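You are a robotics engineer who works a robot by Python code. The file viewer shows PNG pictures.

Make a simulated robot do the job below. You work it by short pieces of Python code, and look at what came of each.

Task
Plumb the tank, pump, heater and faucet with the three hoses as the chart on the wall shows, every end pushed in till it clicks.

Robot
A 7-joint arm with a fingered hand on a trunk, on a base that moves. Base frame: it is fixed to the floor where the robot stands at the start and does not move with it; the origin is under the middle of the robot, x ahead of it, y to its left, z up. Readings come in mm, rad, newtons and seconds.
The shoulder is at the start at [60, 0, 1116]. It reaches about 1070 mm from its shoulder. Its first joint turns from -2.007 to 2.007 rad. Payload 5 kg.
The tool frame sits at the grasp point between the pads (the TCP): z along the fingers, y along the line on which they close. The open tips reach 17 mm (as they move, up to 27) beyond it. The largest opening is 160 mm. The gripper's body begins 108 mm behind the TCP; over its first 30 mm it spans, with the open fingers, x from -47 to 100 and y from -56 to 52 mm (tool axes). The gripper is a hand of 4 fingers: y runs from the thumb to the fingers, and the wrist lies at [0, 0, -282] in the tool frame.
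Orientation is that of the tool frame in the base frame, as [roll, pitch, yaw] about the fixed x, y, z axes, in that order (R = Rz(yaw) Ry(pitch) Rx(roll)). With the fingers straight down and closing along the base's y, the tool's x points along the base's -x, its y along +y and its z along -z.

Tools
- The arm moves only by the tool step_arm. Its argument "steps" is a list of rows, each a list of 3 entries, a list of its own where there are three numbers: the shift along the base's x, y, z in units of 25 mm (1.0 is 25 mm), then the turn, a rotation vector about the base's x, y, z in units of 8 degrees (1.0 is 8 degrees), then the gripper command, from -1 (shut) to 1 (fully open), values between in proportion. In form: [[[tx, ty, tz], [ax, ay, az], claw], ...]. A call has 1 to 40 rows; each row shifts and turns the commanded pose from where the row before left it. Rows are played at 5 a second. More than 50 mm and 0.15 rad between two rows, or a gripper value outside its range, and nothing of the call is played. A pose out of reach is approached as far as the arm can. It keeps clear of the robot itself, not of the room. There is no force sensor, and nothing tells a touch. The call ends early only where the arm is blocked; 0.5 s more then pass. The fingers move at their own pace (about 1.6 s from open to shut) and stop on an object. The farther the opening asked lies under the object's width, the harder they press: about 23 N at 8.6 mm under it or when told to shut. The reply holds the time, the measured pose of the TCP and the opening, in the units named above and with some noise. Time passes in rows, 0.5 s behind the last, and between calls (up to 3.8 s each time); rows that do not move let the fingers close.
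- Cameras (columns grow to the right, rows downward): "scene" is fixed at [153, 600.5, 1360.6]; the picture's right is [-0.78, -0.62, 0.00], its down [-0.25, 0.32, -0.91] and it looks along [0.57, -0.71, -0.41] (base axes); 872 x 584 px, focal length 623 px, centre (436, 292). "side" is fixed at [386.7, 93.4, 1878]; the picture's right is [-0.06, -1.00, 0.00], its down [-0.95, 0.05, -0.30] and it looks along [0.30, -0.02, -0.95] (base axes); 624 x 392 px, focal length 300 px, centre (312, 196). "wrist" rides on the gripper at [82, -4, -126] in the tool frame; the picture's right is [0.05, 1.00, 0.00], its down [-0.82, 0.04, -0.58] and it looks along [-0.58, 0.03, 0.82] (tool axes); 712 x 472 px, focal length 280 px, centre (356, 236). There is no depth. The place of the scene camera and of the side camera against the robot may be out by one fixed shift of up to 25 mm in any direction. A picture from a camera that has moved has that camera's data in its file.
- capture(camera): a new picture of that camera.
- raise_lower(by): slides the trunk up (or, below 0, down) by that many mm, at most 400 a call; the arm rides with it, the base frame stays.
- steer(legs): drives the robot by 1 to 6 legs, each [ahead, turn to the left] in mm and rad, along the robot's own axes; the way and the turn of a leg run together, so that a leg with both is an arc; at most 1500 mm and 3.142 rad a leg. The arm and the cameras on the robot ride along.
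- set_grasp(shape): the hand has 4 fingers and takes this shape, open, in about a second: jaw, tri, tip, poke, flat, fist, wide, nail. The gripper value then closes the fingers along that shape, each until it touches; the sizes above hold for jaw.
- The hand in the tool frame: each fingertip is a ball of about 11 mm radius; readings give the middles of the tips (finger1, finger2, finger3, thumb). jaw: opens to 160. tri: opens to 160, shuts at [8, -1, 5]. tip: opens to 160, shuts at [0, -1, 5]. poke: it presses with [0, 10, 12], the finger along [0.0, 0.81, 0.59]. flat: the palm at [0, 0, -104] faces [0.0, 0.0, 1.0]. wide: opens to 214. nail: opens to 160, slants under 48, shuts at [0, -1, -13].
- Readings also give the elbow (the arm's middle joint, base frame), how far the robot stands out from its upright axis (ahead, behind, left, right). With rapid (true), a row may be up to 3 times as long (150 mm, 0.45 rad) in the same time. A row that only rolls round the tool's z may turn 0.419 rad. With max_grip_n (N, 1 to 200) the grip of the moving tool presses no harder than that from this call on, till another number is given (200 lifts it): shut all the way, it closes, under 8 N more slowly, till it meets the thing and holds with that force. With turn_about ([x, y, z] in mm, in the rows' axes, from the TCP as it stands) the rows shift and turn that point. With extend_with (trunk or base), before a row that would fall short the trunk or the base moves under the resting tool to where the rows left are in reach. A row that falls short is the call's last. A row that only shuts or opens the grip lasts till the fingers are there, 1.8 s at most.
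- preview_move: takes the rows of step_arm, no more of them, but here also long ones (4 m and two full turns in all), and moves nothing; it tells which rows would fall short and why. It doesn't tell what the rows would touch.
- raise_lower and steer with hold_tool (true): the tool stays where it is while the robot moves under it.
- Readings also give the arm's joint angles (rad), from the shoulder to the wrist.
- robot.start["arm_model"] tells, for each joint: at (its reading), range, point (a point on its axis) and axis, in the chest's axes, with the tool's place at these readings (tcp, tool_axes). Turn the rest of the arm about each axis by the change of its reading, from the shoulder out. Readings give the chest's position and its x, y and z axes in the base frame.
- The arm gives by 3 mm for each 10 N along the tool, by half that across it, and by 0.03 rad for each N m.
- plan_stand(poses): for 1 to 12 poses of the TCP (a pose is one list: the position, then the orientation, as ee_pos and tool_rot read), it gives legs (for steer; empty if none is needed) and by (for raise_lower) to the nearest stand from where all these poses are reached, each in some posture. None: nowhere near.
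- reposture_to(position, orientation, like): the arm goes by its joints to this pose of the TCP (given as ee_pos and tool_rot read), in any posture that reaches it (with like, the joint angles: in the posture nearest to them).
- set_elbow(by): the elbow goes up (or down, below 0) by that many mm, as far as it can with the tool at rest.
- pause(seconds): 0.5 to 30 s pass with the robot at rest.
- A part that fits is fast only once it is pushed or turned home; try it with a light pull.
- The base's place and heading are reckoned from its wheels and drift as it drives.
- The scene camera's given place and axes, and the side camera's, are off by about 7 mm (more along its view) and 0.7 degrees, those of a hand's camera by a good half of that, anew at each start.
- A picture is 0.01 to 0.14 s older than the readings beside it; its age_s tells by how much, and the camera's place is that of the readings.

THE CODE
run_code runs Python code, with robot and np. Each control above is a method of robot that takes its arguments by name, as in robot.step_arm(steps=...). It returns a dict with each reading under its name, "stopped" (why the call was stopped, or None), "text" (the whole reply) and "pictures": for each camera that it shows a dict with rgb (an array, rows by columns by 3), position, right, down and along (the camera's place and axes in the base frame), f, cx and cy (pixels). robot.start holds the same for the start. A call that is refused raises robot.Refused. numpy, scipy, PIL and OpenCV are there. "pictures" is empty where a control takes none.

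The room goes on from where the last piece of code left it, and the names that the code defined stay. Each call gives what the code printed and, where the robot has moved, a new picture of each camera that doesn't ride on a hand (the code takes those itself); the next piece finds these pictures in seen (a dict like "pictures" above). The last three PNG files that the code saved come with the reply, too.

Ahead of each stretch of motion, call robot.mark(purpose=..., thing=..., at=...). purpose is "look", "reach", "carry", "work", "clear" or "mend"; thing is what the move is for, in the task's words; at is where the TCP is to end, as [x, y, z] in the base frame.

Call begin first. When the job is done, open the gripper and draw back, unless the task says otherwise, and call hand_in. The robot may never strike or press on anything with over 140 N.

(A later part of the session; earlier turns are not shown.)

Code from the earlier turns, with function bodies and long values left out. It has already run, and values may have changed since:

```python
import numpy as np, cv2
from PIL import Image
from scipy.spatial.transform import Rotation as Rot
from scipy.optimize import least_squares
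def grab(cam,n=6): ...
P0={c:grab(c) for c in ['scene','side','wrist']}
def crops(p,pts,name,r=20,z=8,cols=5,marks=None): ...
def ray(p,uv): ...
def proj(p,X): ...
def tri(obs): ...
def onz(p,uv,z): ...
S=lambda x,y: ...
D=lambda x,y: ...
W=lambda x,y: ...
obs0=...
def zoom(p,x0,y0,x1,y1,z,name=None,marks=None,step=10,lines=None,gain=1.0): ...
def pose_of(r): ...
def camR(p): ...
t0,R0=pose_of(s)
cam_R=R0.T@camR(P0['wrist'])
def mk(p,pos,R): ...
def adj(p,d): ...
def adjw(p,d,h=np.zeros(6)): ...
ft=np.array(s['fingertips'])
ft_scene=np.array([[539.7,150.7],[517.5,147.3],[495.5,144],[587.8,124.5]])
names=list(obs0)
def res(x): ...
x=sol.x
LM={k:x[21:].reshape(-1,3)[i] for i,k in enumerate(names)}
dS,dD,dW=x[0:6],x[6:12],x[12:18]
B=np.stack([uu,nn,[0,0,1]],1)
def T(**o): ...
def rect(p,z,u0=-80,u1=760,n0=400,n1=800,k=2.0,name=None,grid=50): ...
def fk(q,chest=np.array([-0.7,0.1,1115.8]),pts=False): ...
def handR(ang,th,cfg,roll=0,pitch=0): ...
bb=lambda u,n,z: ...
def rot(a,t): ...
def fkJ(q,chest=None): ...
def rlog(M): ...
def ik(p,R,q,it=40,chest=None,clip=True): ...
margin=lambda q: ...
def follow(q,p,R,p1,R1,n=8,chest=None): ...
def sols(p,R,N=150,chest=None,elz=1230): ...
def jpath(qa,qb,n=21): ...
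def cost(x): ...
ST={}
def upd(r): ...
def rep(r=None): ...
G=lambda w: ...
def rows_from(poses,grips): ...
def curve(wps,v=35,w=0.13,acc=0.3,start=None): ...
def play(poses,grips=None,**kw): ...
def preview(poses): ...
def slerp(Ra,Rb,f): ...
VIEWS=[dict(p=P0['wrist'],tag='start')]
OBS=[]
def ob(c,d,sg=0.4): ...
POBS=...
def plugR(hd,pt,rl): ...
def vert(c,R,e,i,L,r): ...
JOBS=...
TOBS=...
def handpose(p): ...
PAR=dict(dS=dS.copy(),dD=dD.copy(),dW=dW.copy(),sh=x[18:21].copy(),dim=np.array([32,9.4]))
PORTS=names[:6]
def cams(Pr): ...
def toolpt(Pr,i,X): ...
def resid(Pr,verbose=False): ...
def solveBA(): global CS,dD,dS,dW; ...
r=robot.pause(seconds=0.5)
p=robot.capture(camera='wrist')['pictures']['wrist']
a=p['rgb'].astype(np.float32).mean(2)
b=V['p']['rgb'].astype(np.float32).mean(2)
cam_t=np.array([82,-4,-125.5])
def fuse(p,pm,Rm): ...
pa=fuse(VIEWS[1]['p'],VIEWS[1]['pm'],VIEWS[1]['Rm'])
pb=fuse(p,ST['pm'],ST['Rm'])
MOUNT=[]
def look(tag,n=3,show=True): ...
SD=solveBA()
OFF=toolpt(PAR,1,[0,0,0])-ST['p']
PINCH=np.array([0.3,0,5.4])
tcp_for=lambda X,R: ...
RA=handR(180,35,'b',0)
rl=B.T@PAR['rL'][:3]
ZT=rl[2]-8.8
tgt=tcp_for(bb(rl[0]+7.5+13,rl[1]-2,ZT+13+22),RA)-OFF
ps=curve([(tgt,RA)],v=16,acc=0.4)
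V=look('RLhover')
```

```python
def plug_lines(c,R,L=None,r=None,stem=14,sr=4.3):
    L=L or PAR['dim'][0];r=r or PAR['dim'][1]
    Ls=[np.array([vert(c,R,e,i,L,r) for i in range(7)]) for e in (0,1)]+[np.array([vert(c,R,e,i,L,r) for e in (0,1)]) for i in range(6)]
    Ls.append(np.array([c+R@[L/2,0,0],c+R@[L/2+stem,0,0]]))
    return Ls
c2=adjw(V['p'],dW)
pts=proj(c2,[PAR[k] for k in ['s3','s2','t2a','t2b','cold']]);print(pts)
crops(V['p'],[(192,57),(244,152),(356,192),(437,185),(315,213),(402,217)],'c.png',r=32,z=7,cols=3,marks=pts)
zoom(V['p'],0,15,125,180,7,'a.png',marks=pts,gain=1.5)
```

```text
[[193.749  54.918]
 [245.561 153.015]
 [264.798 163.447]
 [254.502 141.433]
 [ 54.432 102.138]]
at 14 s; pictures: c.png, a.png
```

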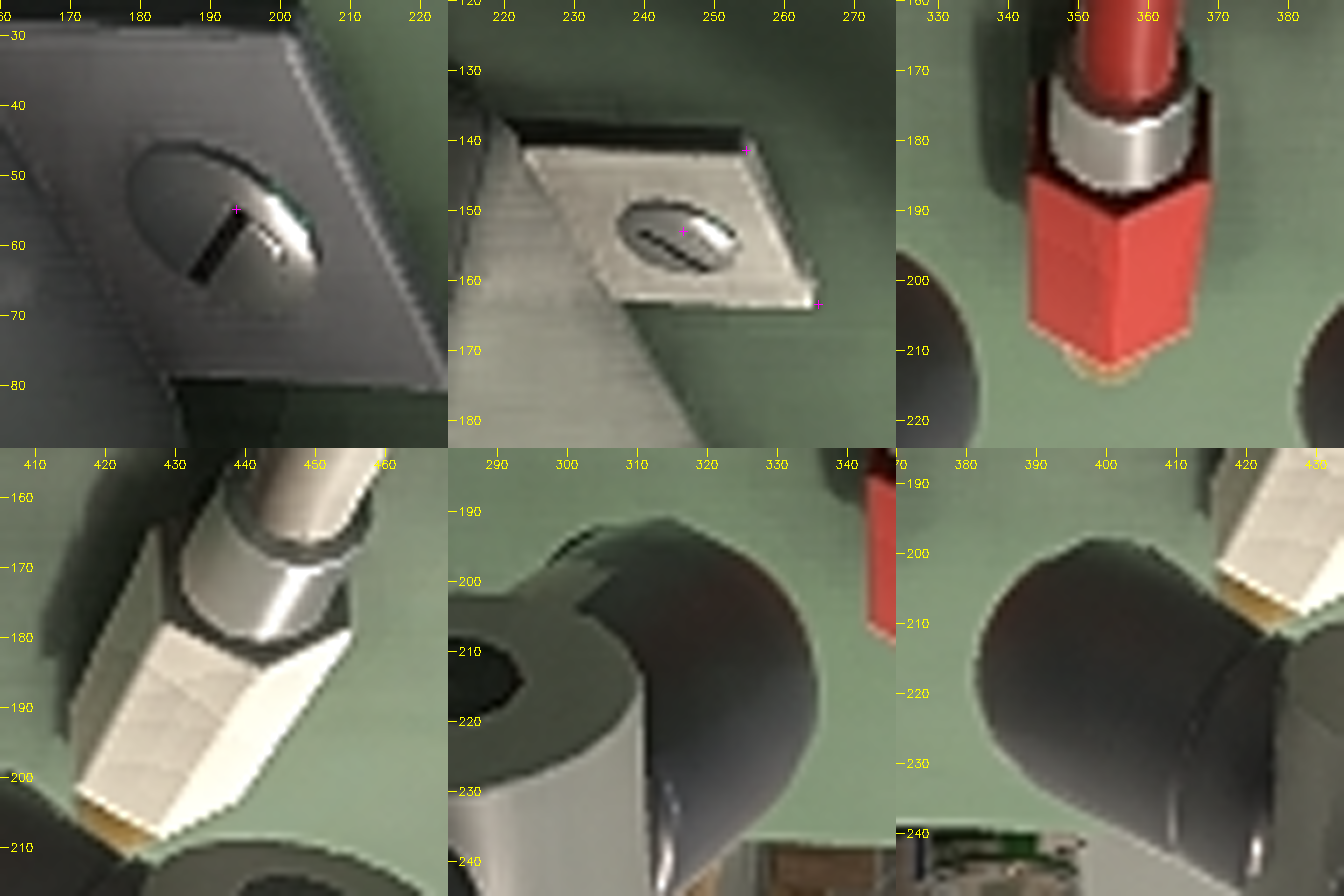

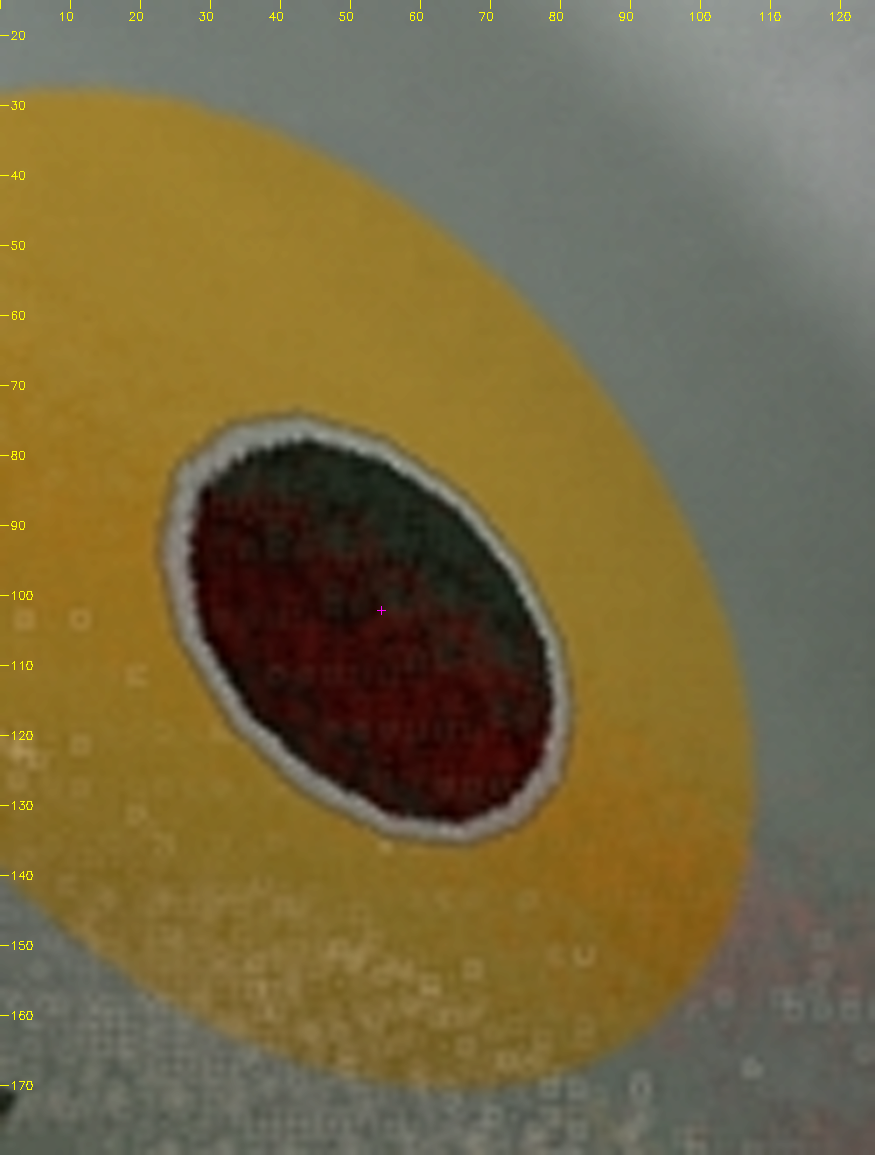

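```python
ob(2,dict(s3=(192,57.5),s2=(245,153.8),t2a=(264.5,163.8),t2b=(255.3,141.8)),0.7);ob(2,dict(cold=(54.8,106.2)),1.2)
POBS+=[(2,'rL',0,0,(355.8,190.8)),(2,'rL',0,-1,(342.8,184.6)),(2,'rL',0,1,(369,185.2)),(2,'rL',1,0,(354.5,213)),(2,'rL',1,-1,(343,206.3)),(2,'rL',1,1,(366.2,207)),(2,'rL',0,2,(369,173)),(2,'rL',0,-2,(343.5,172.5)),
(2,'wL',0,0,(442.5,184.3)),(2,'wL',0,-1,(428.3,178)),(2,'wL',0,1,(455.3,178.6)),(2,'wL',1,0,(428,209)),(2,'wL',1,-1,(415.8,202)),(2,'wL',1,1,(439.3,203.2)),(2,'wL',0,-2,(427.7,164))]
TOBS+=[(2,'wrist',VIEWS[2]['ft'][1],(401,217.5),1.2),(2,'wrist',VIEWS[2]['ft'][3],(313.3,214.5),1.2),(2,'scene',VIEWS[2]['ft'][1],(318,472),0.8),(2,'scene',VIEWS[2]['ft'][3],(277,466.8),0.8)]
SD=solveBA()
print(PAR['dW'],PAR['dim'],[ (k,(B.T@PAR[k][:3]).round(1)) for k in ['tank','cold','hot','rL','wL','t2b','corner']],PAR['h2'],np.degrees(PAR['rL'][3:]))
OFF=toolpt(PAR,2,[0,0,0])-ST['p'];print('off',B.T@OFF)
for i in range(4): print(B.T@toolpt(PAR,2,ST['ft'][i]))
print('knuckle',B.T@toolpt(PAR,2,[-14,-59-13.3,-52]),B.T@toolpt(PAR,2,[14,-59-13.3,-52]))
```

```text
cost 46.8280072452845 204
[-1.499  2.783  1.876  0.002 -0.004 -0.001] [29.433  8.826] [('tank', array([ 36.7, 722.6, 909.9])), ('cold', array([171.8, 722.7, 909.8])), ('hot', array([251.9, 722.8, 909.8])), ('rL', array([ 63. , 652.6, 867.6])), ('wL', array([ 74.8, 605.1, 867.6])), ('t2b', array([100.7, 706.8, 862.6])), ('corner', array([-51.3, 447.8, 859. ]))] [-0.028 -0.061 -0.152  0.     0.    -0.   ] [180.382   0.67   -0.823]
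off [ 1.154 -1.29   1.662]
[119.088 529.595 891.532]
[ 83.436 627.391 894.208]
[ 70.987 527.513 927.434]
[ 84.422 675.291 895.061]
knuckle [105.608 722.535 949.344] [128.486 722.527 933.201]
at 14 s; pictures: none, as the robot has not moved
```

```python
ZT=858.8
RA=handR(180,34,'b',-0.8)
PINCH=np.array([0,0,5.3])
tgt=tcp_for(bb(70.2,651.4,ZT+12.6),RA)-OFF
mid=tgt+B@[3,0,9]
ps=curve([(mid,RA),(tgt,RA)],v=7,acc=0.5)
play(ps,G(22))
Va=grab('wrist',2);Sa=grab('scene',3)
Image.fromarray(np.vstack([zoom(Va,230,150,480,280,5,gain=1.3),zoom(Sa,220,420,470,540,5,gain=1.5)])).save('a.png')
```

```text
t 15.1 stopped None bench [ 74.3 651.2 878.2] meas-cmd [ 2.3 -1.4  4.1] rot(deg) [ 0.32  0.21 -0.56] w 22.7
  q [-0.513, 1.349, -0.501, 1.299, 0.866, 1.396, 1.66] tips [[30.0, 122.7, -11.8], [0.2, 21.1, 5.5], [-30.3, 124.9, -14.7], [-0.1, -23.1, 4.6]] chest z 1343.7
at 15 s; pictures: scene, side, a.png
```

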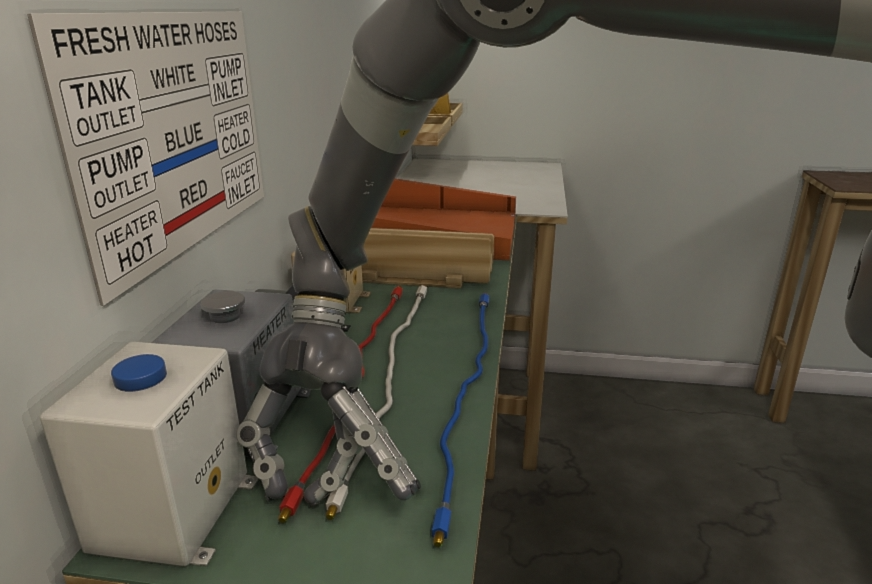

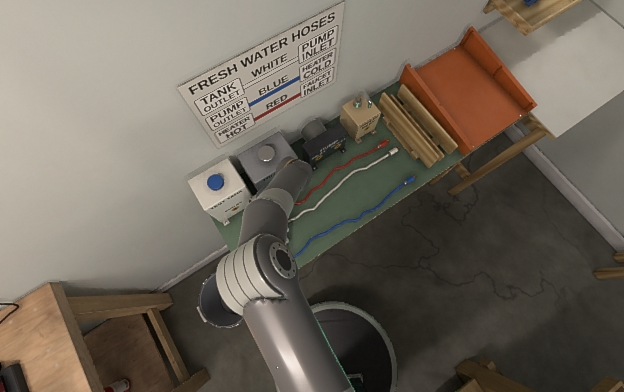

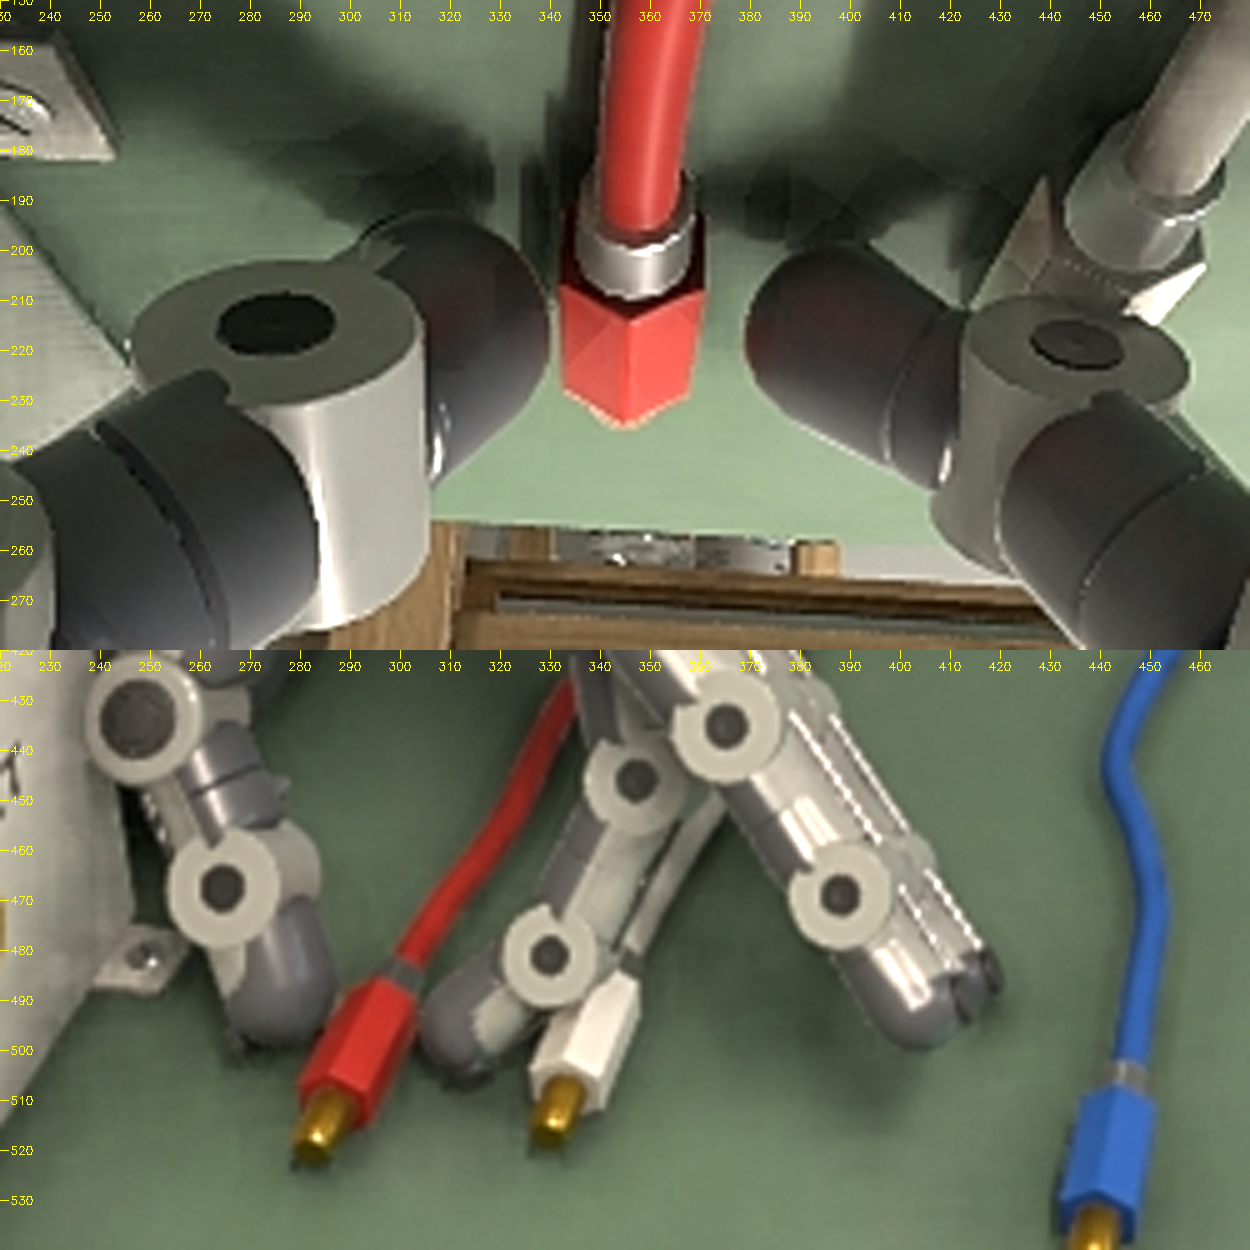

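```python
V=look('RLdown',show=False)
c3=adjw(V['p'],dW);pts=proj(c3,[PAR[k] for k in ['s3','s2','t2a','t2b','cold']]);print(pts)
crops(V['p'],[pts[0],pts[1],(356,212),(445,195),pts[4],(318,213)],'c.png',r=32,z=7,cols=3,marks=pts)
zoom(V['p'],0,0,712,472,2,'w.png',step=50)
```

```text
view 3 fused-cmd [ 1.94 -1.65  4.13] [ 0.33  0.16 -0.54]
[[158.709  62.81 ]
 [232.38  171.275]
 [254.992 182.061]
 [241.963 158.969]
 [-72.39  128.204]]
at 15 s; pictures: c.png, w.png
```

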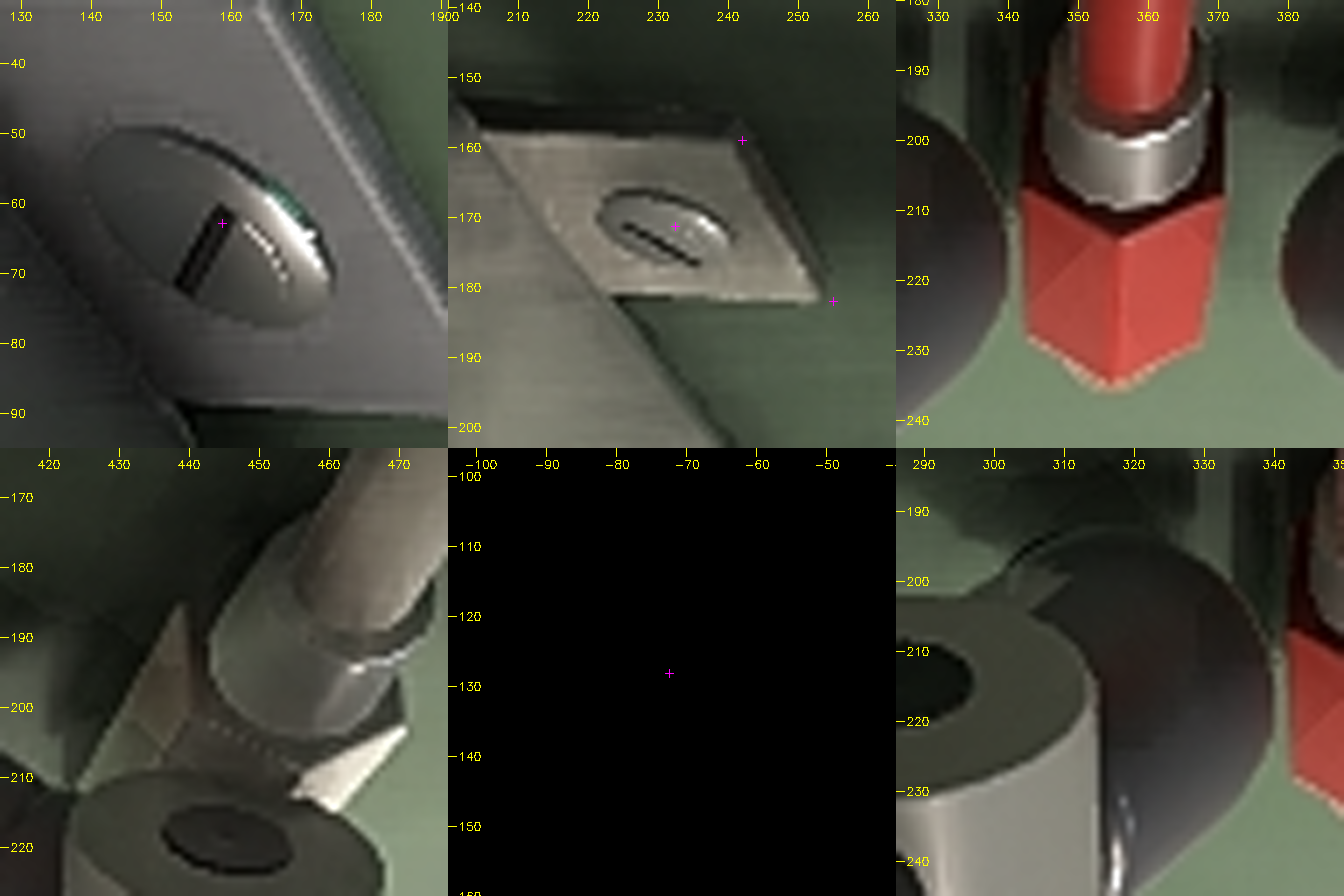

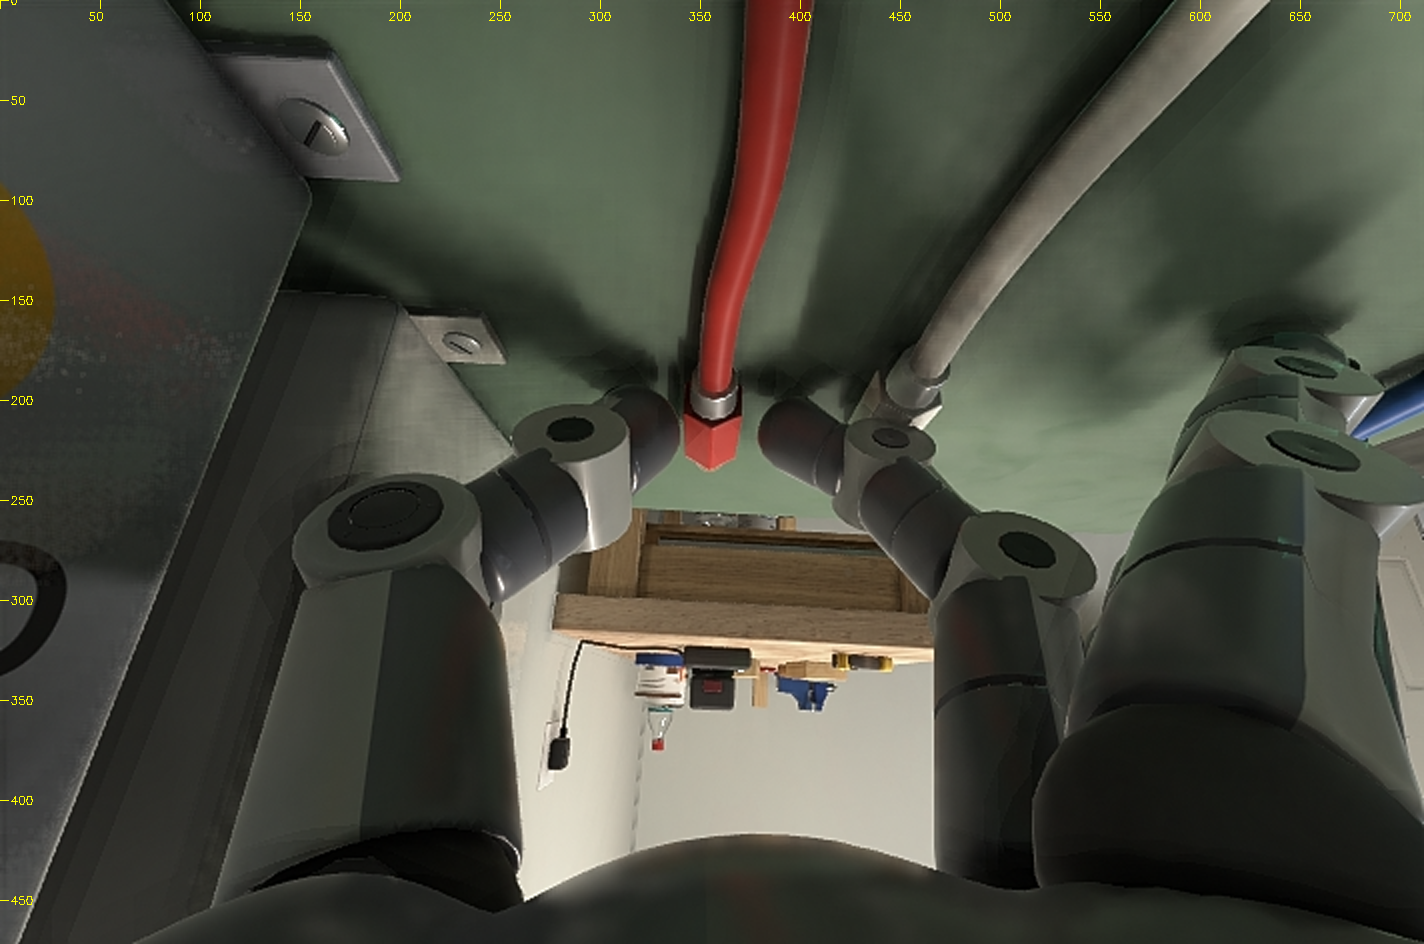

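```python
RA2=handR(180,34,'b',0.3)
p1=ST['p']+B@[-0.8,0,-2.0]
play([(p1,RA2),(p1,RA2),(p1,RA2),(p1,RA2),(p1,RA2)],[G(19),G(19),G(19),-1,-1],max_grip_n=23)
V=look('RLgrip',show=False)
Image.fromarray(np.vstack([zoom(V['p'],230,150,480,280,5,gain=1.3),zoom(V['scene'],220,420,470,540,5,gain=1.5)])).save('a.png')
```

```text
t 16.6 stopped None bench [ 73.5 652.6 878.7] meas-cmd [ 2.3 -0.   6.6] rot(deg) [ 0.9   0.03 -0.49] w 13.9
  q [-0.515, 1.354, -0.504, 1.285, 0.859, 1.403, 1.676] tips [[29.8, 119.6, -10.4], [0.1, 14.7, 5.1], [-30.2, 118.2, -7.5], [0.6, -17.9, 2.2]] chest z 1343.6
view 4 fused-cmd [ 2.03 -0.01  6.32] [ 0.91  0.   -0.49]
at 17 s; pictures: scene, side, a.png
```

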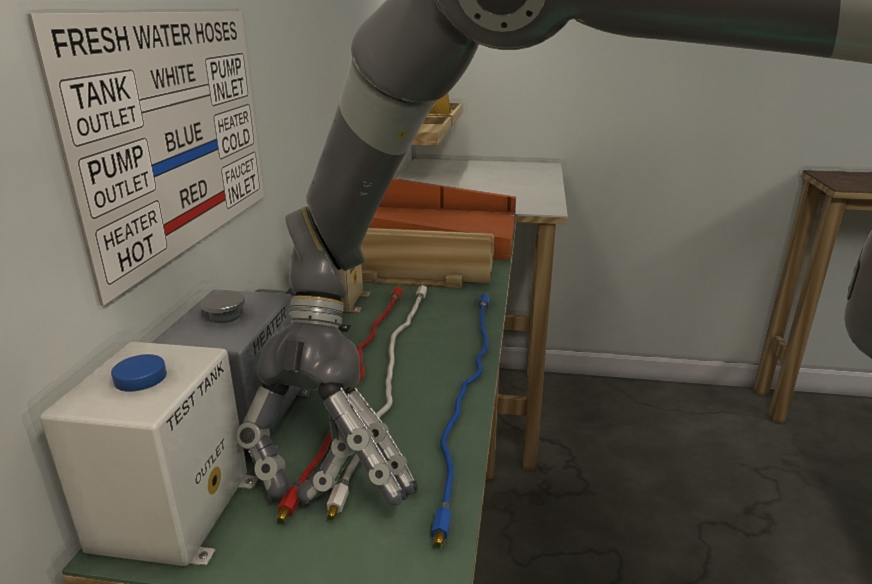

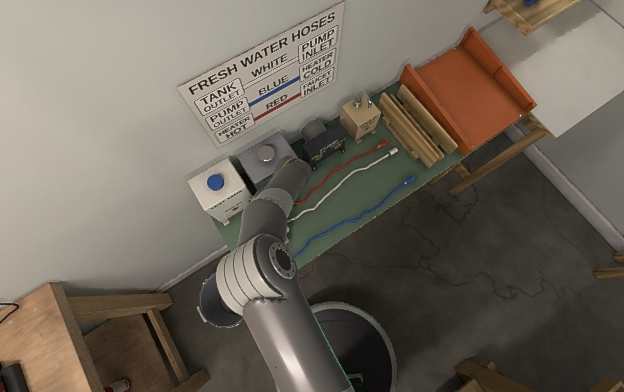

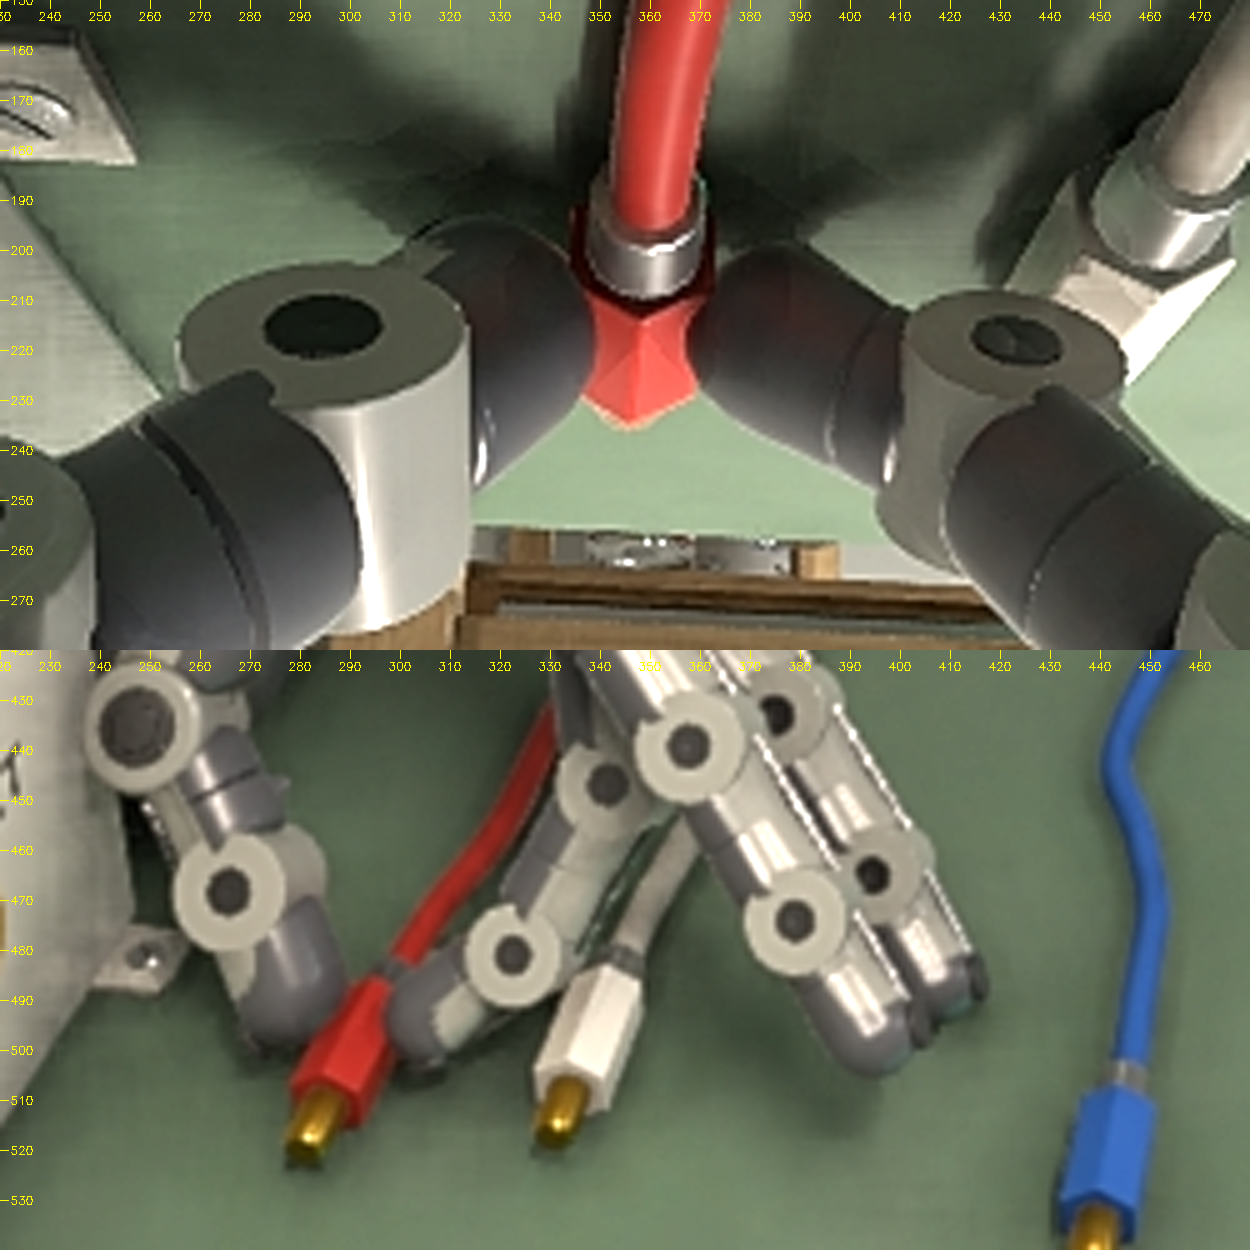

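```python
robot.mark(purpose='carry',thing='red hose, heater end to heater HOT',at=bb(252,695,920).round().tolist())
p0_=ST['p'].copy()
ps=curve([(p0_+B@[2,-1,18],RA2),(p0_+B@[14,-18,62],handR(172,34,'b',2))],v=12,acc=0.35)
play(ps,-1)
V=look('RLlift',show=False)
Image.fromarray(np.vstack([zoom(V['p'],230,150,480,280,5,gain=1.3),zoom(V['scene'],220,380,470,530,5,gain=1.5)])).save('a.png')
```

```text
t 18.7 stopped None bench [ 85.6 634.  937.4] meas-cmd [ 0.4 -0.7  3.3] rot(deg) [ 0.36 -0.    0.08] w 0.0
  q [-0.534, 1.203, -0.541, 1.477, 0.864, 1.414, 1.723] tips [[29.9, 107.9, -0.9], [0.0, 5.8, 5.9], [-29.8, 115.2, -7.1], [0.0, -10.3, 2.8]] chest z 1346.0
view 5 fused-cmd [ 0.77 -1.04  2.75] [0.35 0.06 0.07]
at 19 s; pictures: scene, side, a.png
```

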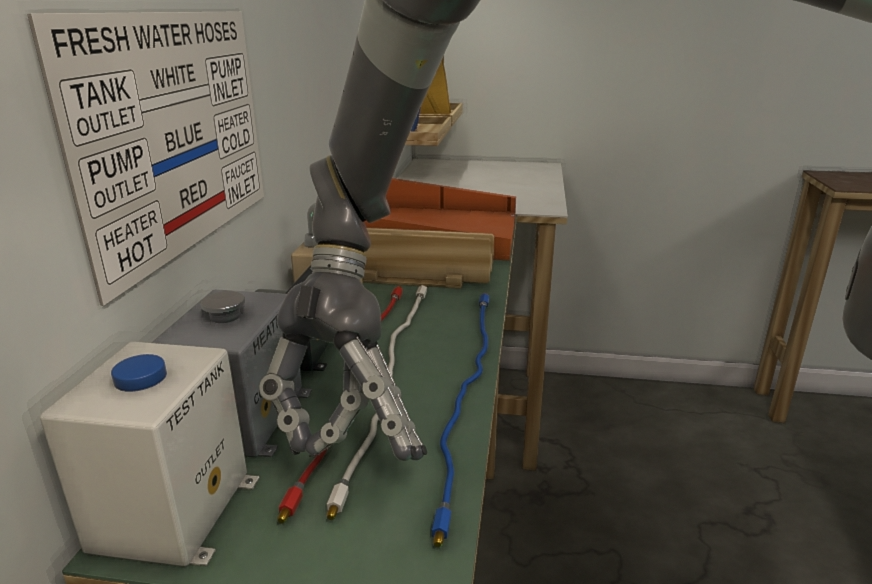

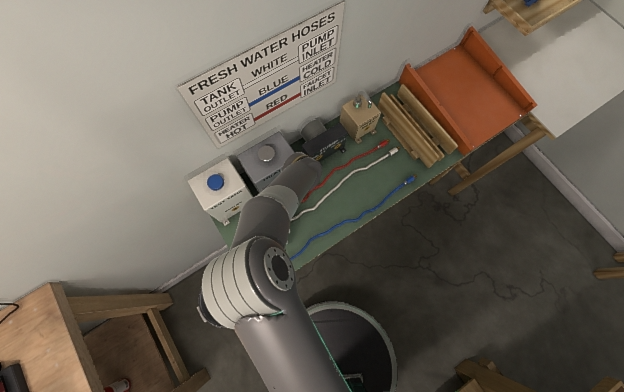

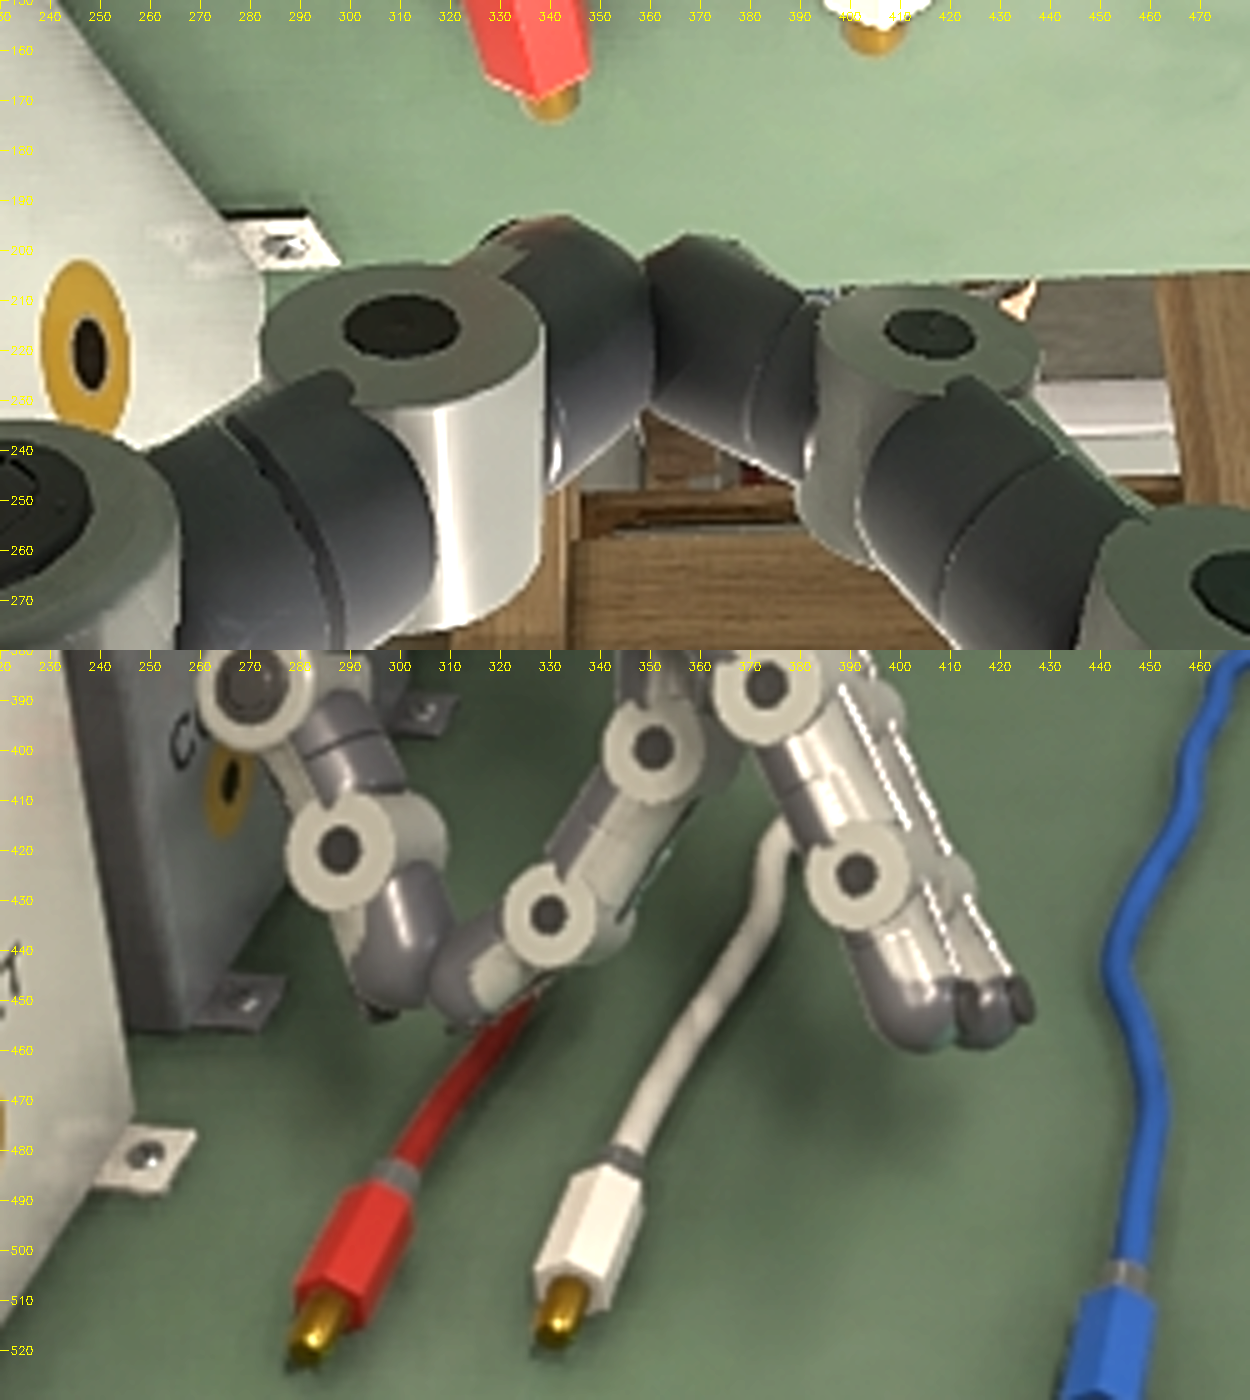

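```python
from scipy.ndimage import map_coordinates, gaussian_filter
def hex_edges(c,R,campos,L=None,r=None,ends=(0,1)):
    L=L or PAR['dim'][0];r=r or PAR['dim'][1]
    v=R.T@(campos-c)
    vis=[(np.array([0,np.sin((i+.5)*np.pi/3),np.cos((i+.5)*np.pi/3)])@v)>r*0.866 for i in range(6)]
    capv=[-v[0]>L/2,v[0]>L/2];E=[]
    P=lambda e,i:np.array([(e-0.5)*L,r*np.sin(i*np.pi/3),r*np.cos(i*np.pi/3)])
    for i in range(6):
        if vis[i] or vis[i-1]: E.append((P(0,i),P(1,i)))
        for e in ends:
            if vis[i]: E.append((P(e,i),P(e,i+1)))
    return E
def edge_pts(E,n=7):
    X=[];T_=[]
    for a,b in E:
        m=max(3,int(n*np.linalg.norm(b-a)/15))
        for f in np.linspace(0.15,0.85,m): X.append(a+(b-a)*f);T_.append((b-a)/np.linalg.norm(b-a))
    return np.array(X),np.array(T_)
def edge_search(im,uv,nrm,rad):
    s_=np.arange(-rad-1,rad+1.01,0.25);tg=np.stack([-nrm[:,1],nrm[:,0]],1);g=0
    prof=0
    for o in(-0.7,0,0.7):
        P=uv[:,None]+nrm[:,None]*s_[None,:,None]+tg[:,None]*o-0.5
        prof=prof+np.stack([map_coordinates(im[...,k],[P[...,1],P[...,0]],order=1,mode='nearest') for k in range(3)],-1)/3
    g=np.linalg.norm(prof[:,4:]-prof[:,:-4],axis=-1);ss=s_[2:-2]
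    j=np.argmax(g*np.exp(-0.5*(ss/rad)**2),1);j=np.clip(j,2,len(ss)-3)
    idx=j[:,None]+np.arange(-2,3);wv=np.take_along_axis(g,idx,1);wv=wv-wv.min(1,keepdims=True)+1e-6
    return (ss[idx]*wv).sum(1)/wv.sum(1),g[np.arange(len(j)),j]
def fitplug(cs,x0,sig,masks=None,rads=(4,2.5,1.5,1.2),wts=None):
    """x=(u,n,z,heading,pitch,roll) bench/deg; sig prior sigmas"""
    x0=np.array(x0,float);x=x0.copy();sig=np.array(sig,float)
    pose=lambda x:(B@x[:3],plugR(*np.radians(x[3:])))
    ims=[gaussian_filter(c['rgb'].astype(float),(0.5,0.5,0)) for c in cs]
    for rad in rads:
        M=[]
        for ci,(c,im) in enumerate(zip(cs,ims)):
            cc,R=pose(x);X,T_=edge_pts(hex_edges(cc,R,c['position']))
            uv=proj(c,cc+X@R.T);t=proj(c,cc+(X+T_)@R.T)-uv;t/=np.linalg.norm(t,axis=1)[:,None];nr=np.stack([t[:,1],-t[:,0]],1)
            d,g=edge_search(im,uv,nr,rad);ok=g>5
            if masks and masks[ci] is not None: ok&=masks[ci](uv,X)
            M.append((c,X[ok],uv[ok]+nr[ok]*d[ok,None],nr[ok],np.minimum(1,g[ok]/20)*(wts[ci] if wts else 1)))
        def f(x):
            cc,R=pose(x)
            e=np.concatenate([((proj(c,cc+X@R.T)-q)*nr).sum(1)*w/0.5 for c,X,q,nr,w in M])
            return np.r_[np.sign(e)*np.sqrt(np.log1p(e**2)),(x-x0)/sig]
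        so=least_squares(f,x);x=so.x
    sd=np.sqrt(np.diag(np.linalg.inv(so.jac.T@so.jac)))
    print('plug',x.round(2),'sd',sd.round(2),'rms',np.sqrt(np.mean(so.fun[:-6]**2)).round(2),len(so.fun)-6)
    return x
STEM=14.5
def plugdraw(c,x,r=40,z=7,gain=1.2,extra=None):
    cc,R=B@x[:3],plugR(*np.radians(x[3:]));m=proj(c,cc+R@[5,0,0])
    Ls=[proj(c,[cc+R@a,cc+R@b]) for a,b in hex_edges(cc,R,c['position'])]
    mk_=[proj(c,cc+R@[PAR['dim'][0]/2+STEM,0,0])]+([proj(c,e) for e in extra] if extra is not None else [])
    return zoom(c,m[0]-r,m[1]-r,int(m[0]-r)+2*r,int(m[1]-r)+2*r,z,lines=Ls,marks=mk_,gain=gain)
def wc(V): return adjw(V['p'],dW)
def sc_(V):
    q=dict(CS['scene']);q['rgb']=V['scene']['rgb'];return q
xr=fitplug([wc(V),sc_(V)],[63,654,867.6,180,0.5,0],[5,5,1,5,1,10])
xw=fitplug([wc(V),sc_(V)],[74.8,604.5,867.6,180,0.5,0],[5,5,1,5,1,10])
Image.fromarray(np.vstack([np.hstack([plugdraw(wc(V),x_),plugdraw(sc_(V),x_)]) for x_ in(xr,xw)])).save('a.png')
Image.fromarray(np.hstack([zoom(V['scene'],275,410,345,465,12,gain=1.7),zoom(V['scene'],380,410,435,465,12,gain=1.7)])).save('b.png')
```

```text
plug [ 62.   653.78 867.26 179.94   0.94  -2.08] sd [0.21 0.07 0.14 0.35 0.55 0.64] rms 0.64 152
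plug [ 73.34 603.62 868.03 181.14   0.7    3.75] sd [0.2  0.08 0.12 0.37 0.47 0.85] rms 0.65 131
at 19 s; pictures: a.png, b.png
```

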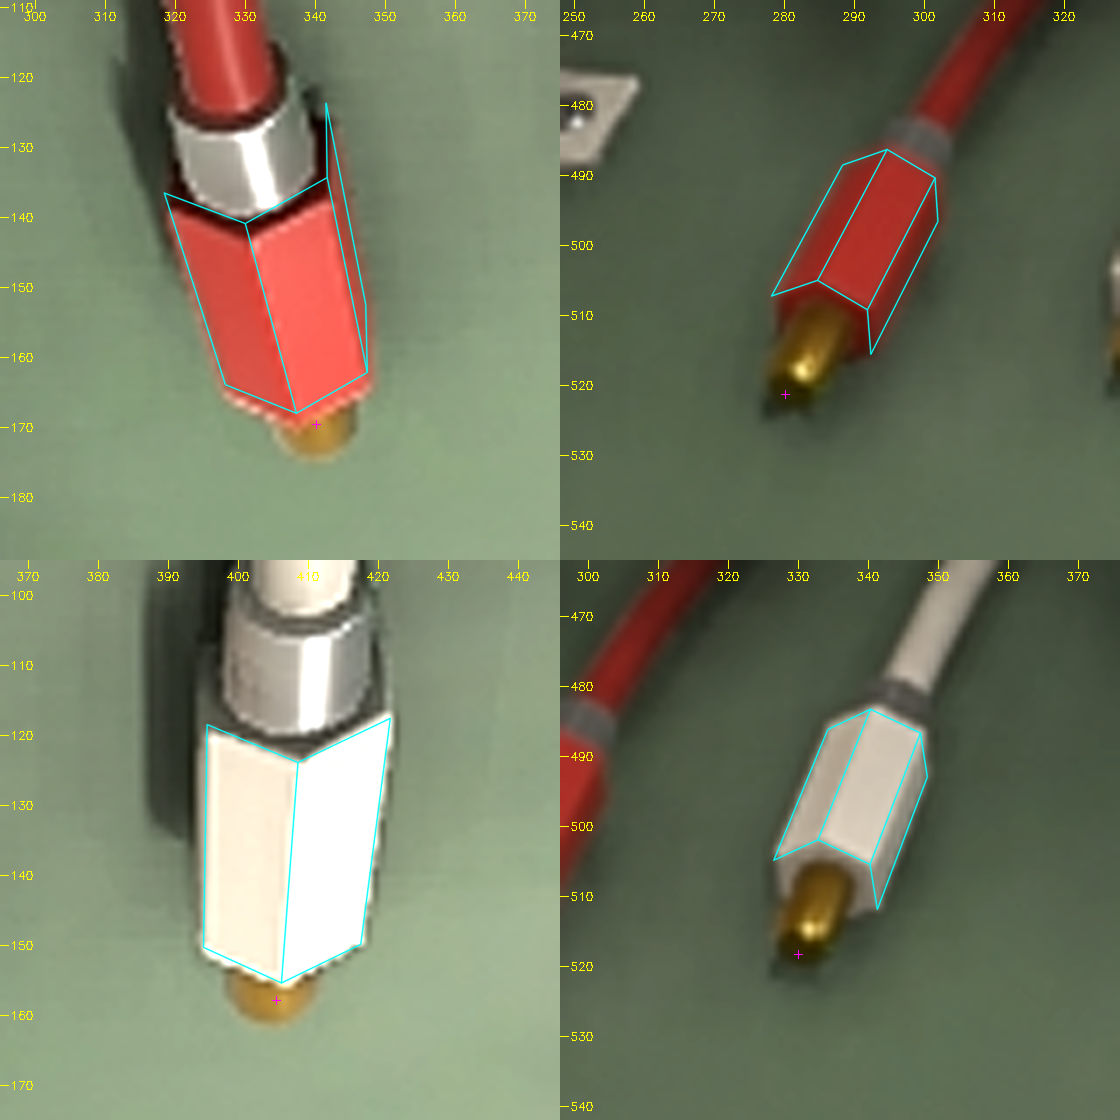

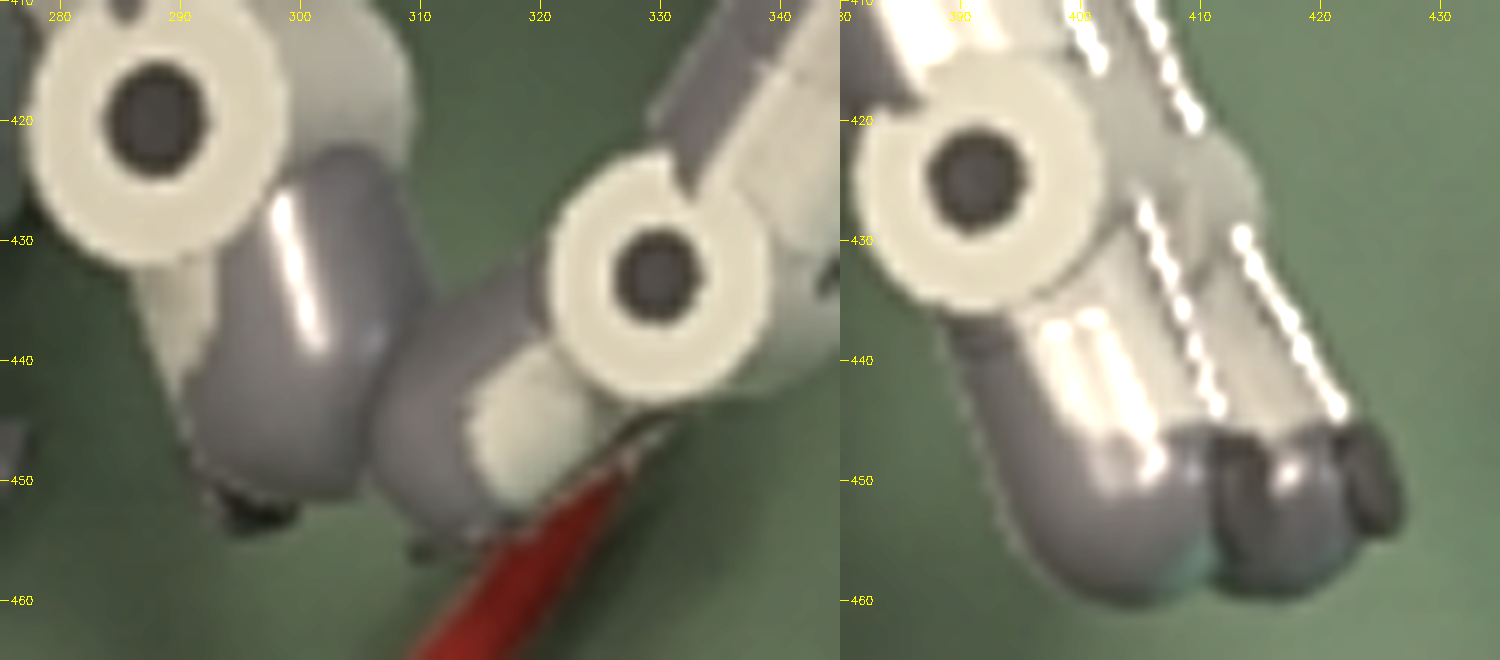

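```python
robot.mark(purpose='mend',thing='red hose, heater end: grip again',at=bb(73,652,878).round().tolist())
OFF=B@[0.9,-1.0,2.3]
RO=Rot.from_rotvec(B@np.radians([0.2,0.1,0.05])).as_matrix()
RA=handR(180,30,'b',-1.3)
tgt=tcp_for(bb(69.5,652.0,ZT+12.3),RA)-OFF
Rc=RO.T@RA
ps=curve([(tgt+B@[12,-2,32],Rc),(tgt+B@[3,-0.3,10],Rc),(tgt,Rc)],v=9,acc=0.4)
play(ps,G(23))
V=look('RLdown2',show=False)
def pair(V,sx=220,sy=410,name='a.png'):
    Image.fromarray(np.vstack([zoom(V['p'],230,150,480,280,5,gain=1.3),zoom(V['scene'],sx,sy,sx+250,sy+130,5,gain=1.5)])).save(name)
pair(V)
t,R=handpose(V['p']);print([(B.T@(t+R@f)-[0,0,ZT]).round(1) for f in ST['ft']])
```

```text
t 21.2 stopped None bench [ 72.8 651.  879. ] meas-cmd [ 1.5 -1.9  5.6] rot(deg) [ 0.47  0.31 -0.2 ] w 23.8
  q [-0.565, 1.332, -0.531, 1.342, 0.901, 1.326, 1.682] tips [[30.3, 122.7, -13.6], [-0.2, 21.3, 6.3], [-29.9, 124.8, -15.8], [-0.2, -23.5, 4.7]] chest z 1346.5
view 6 fused-cmd [ 1.29 -2.62  4.95] [ 0.39  0.3  -0.21]
[array([105. , 527.6,  12.9]), array([ 69.1, 629.1,  13.6]), array([ 54.1, 524.9,  45. ]), array([ 70.1, 673.9,  16.2])]
at 21 s; pictures: scene, side, a.png
```

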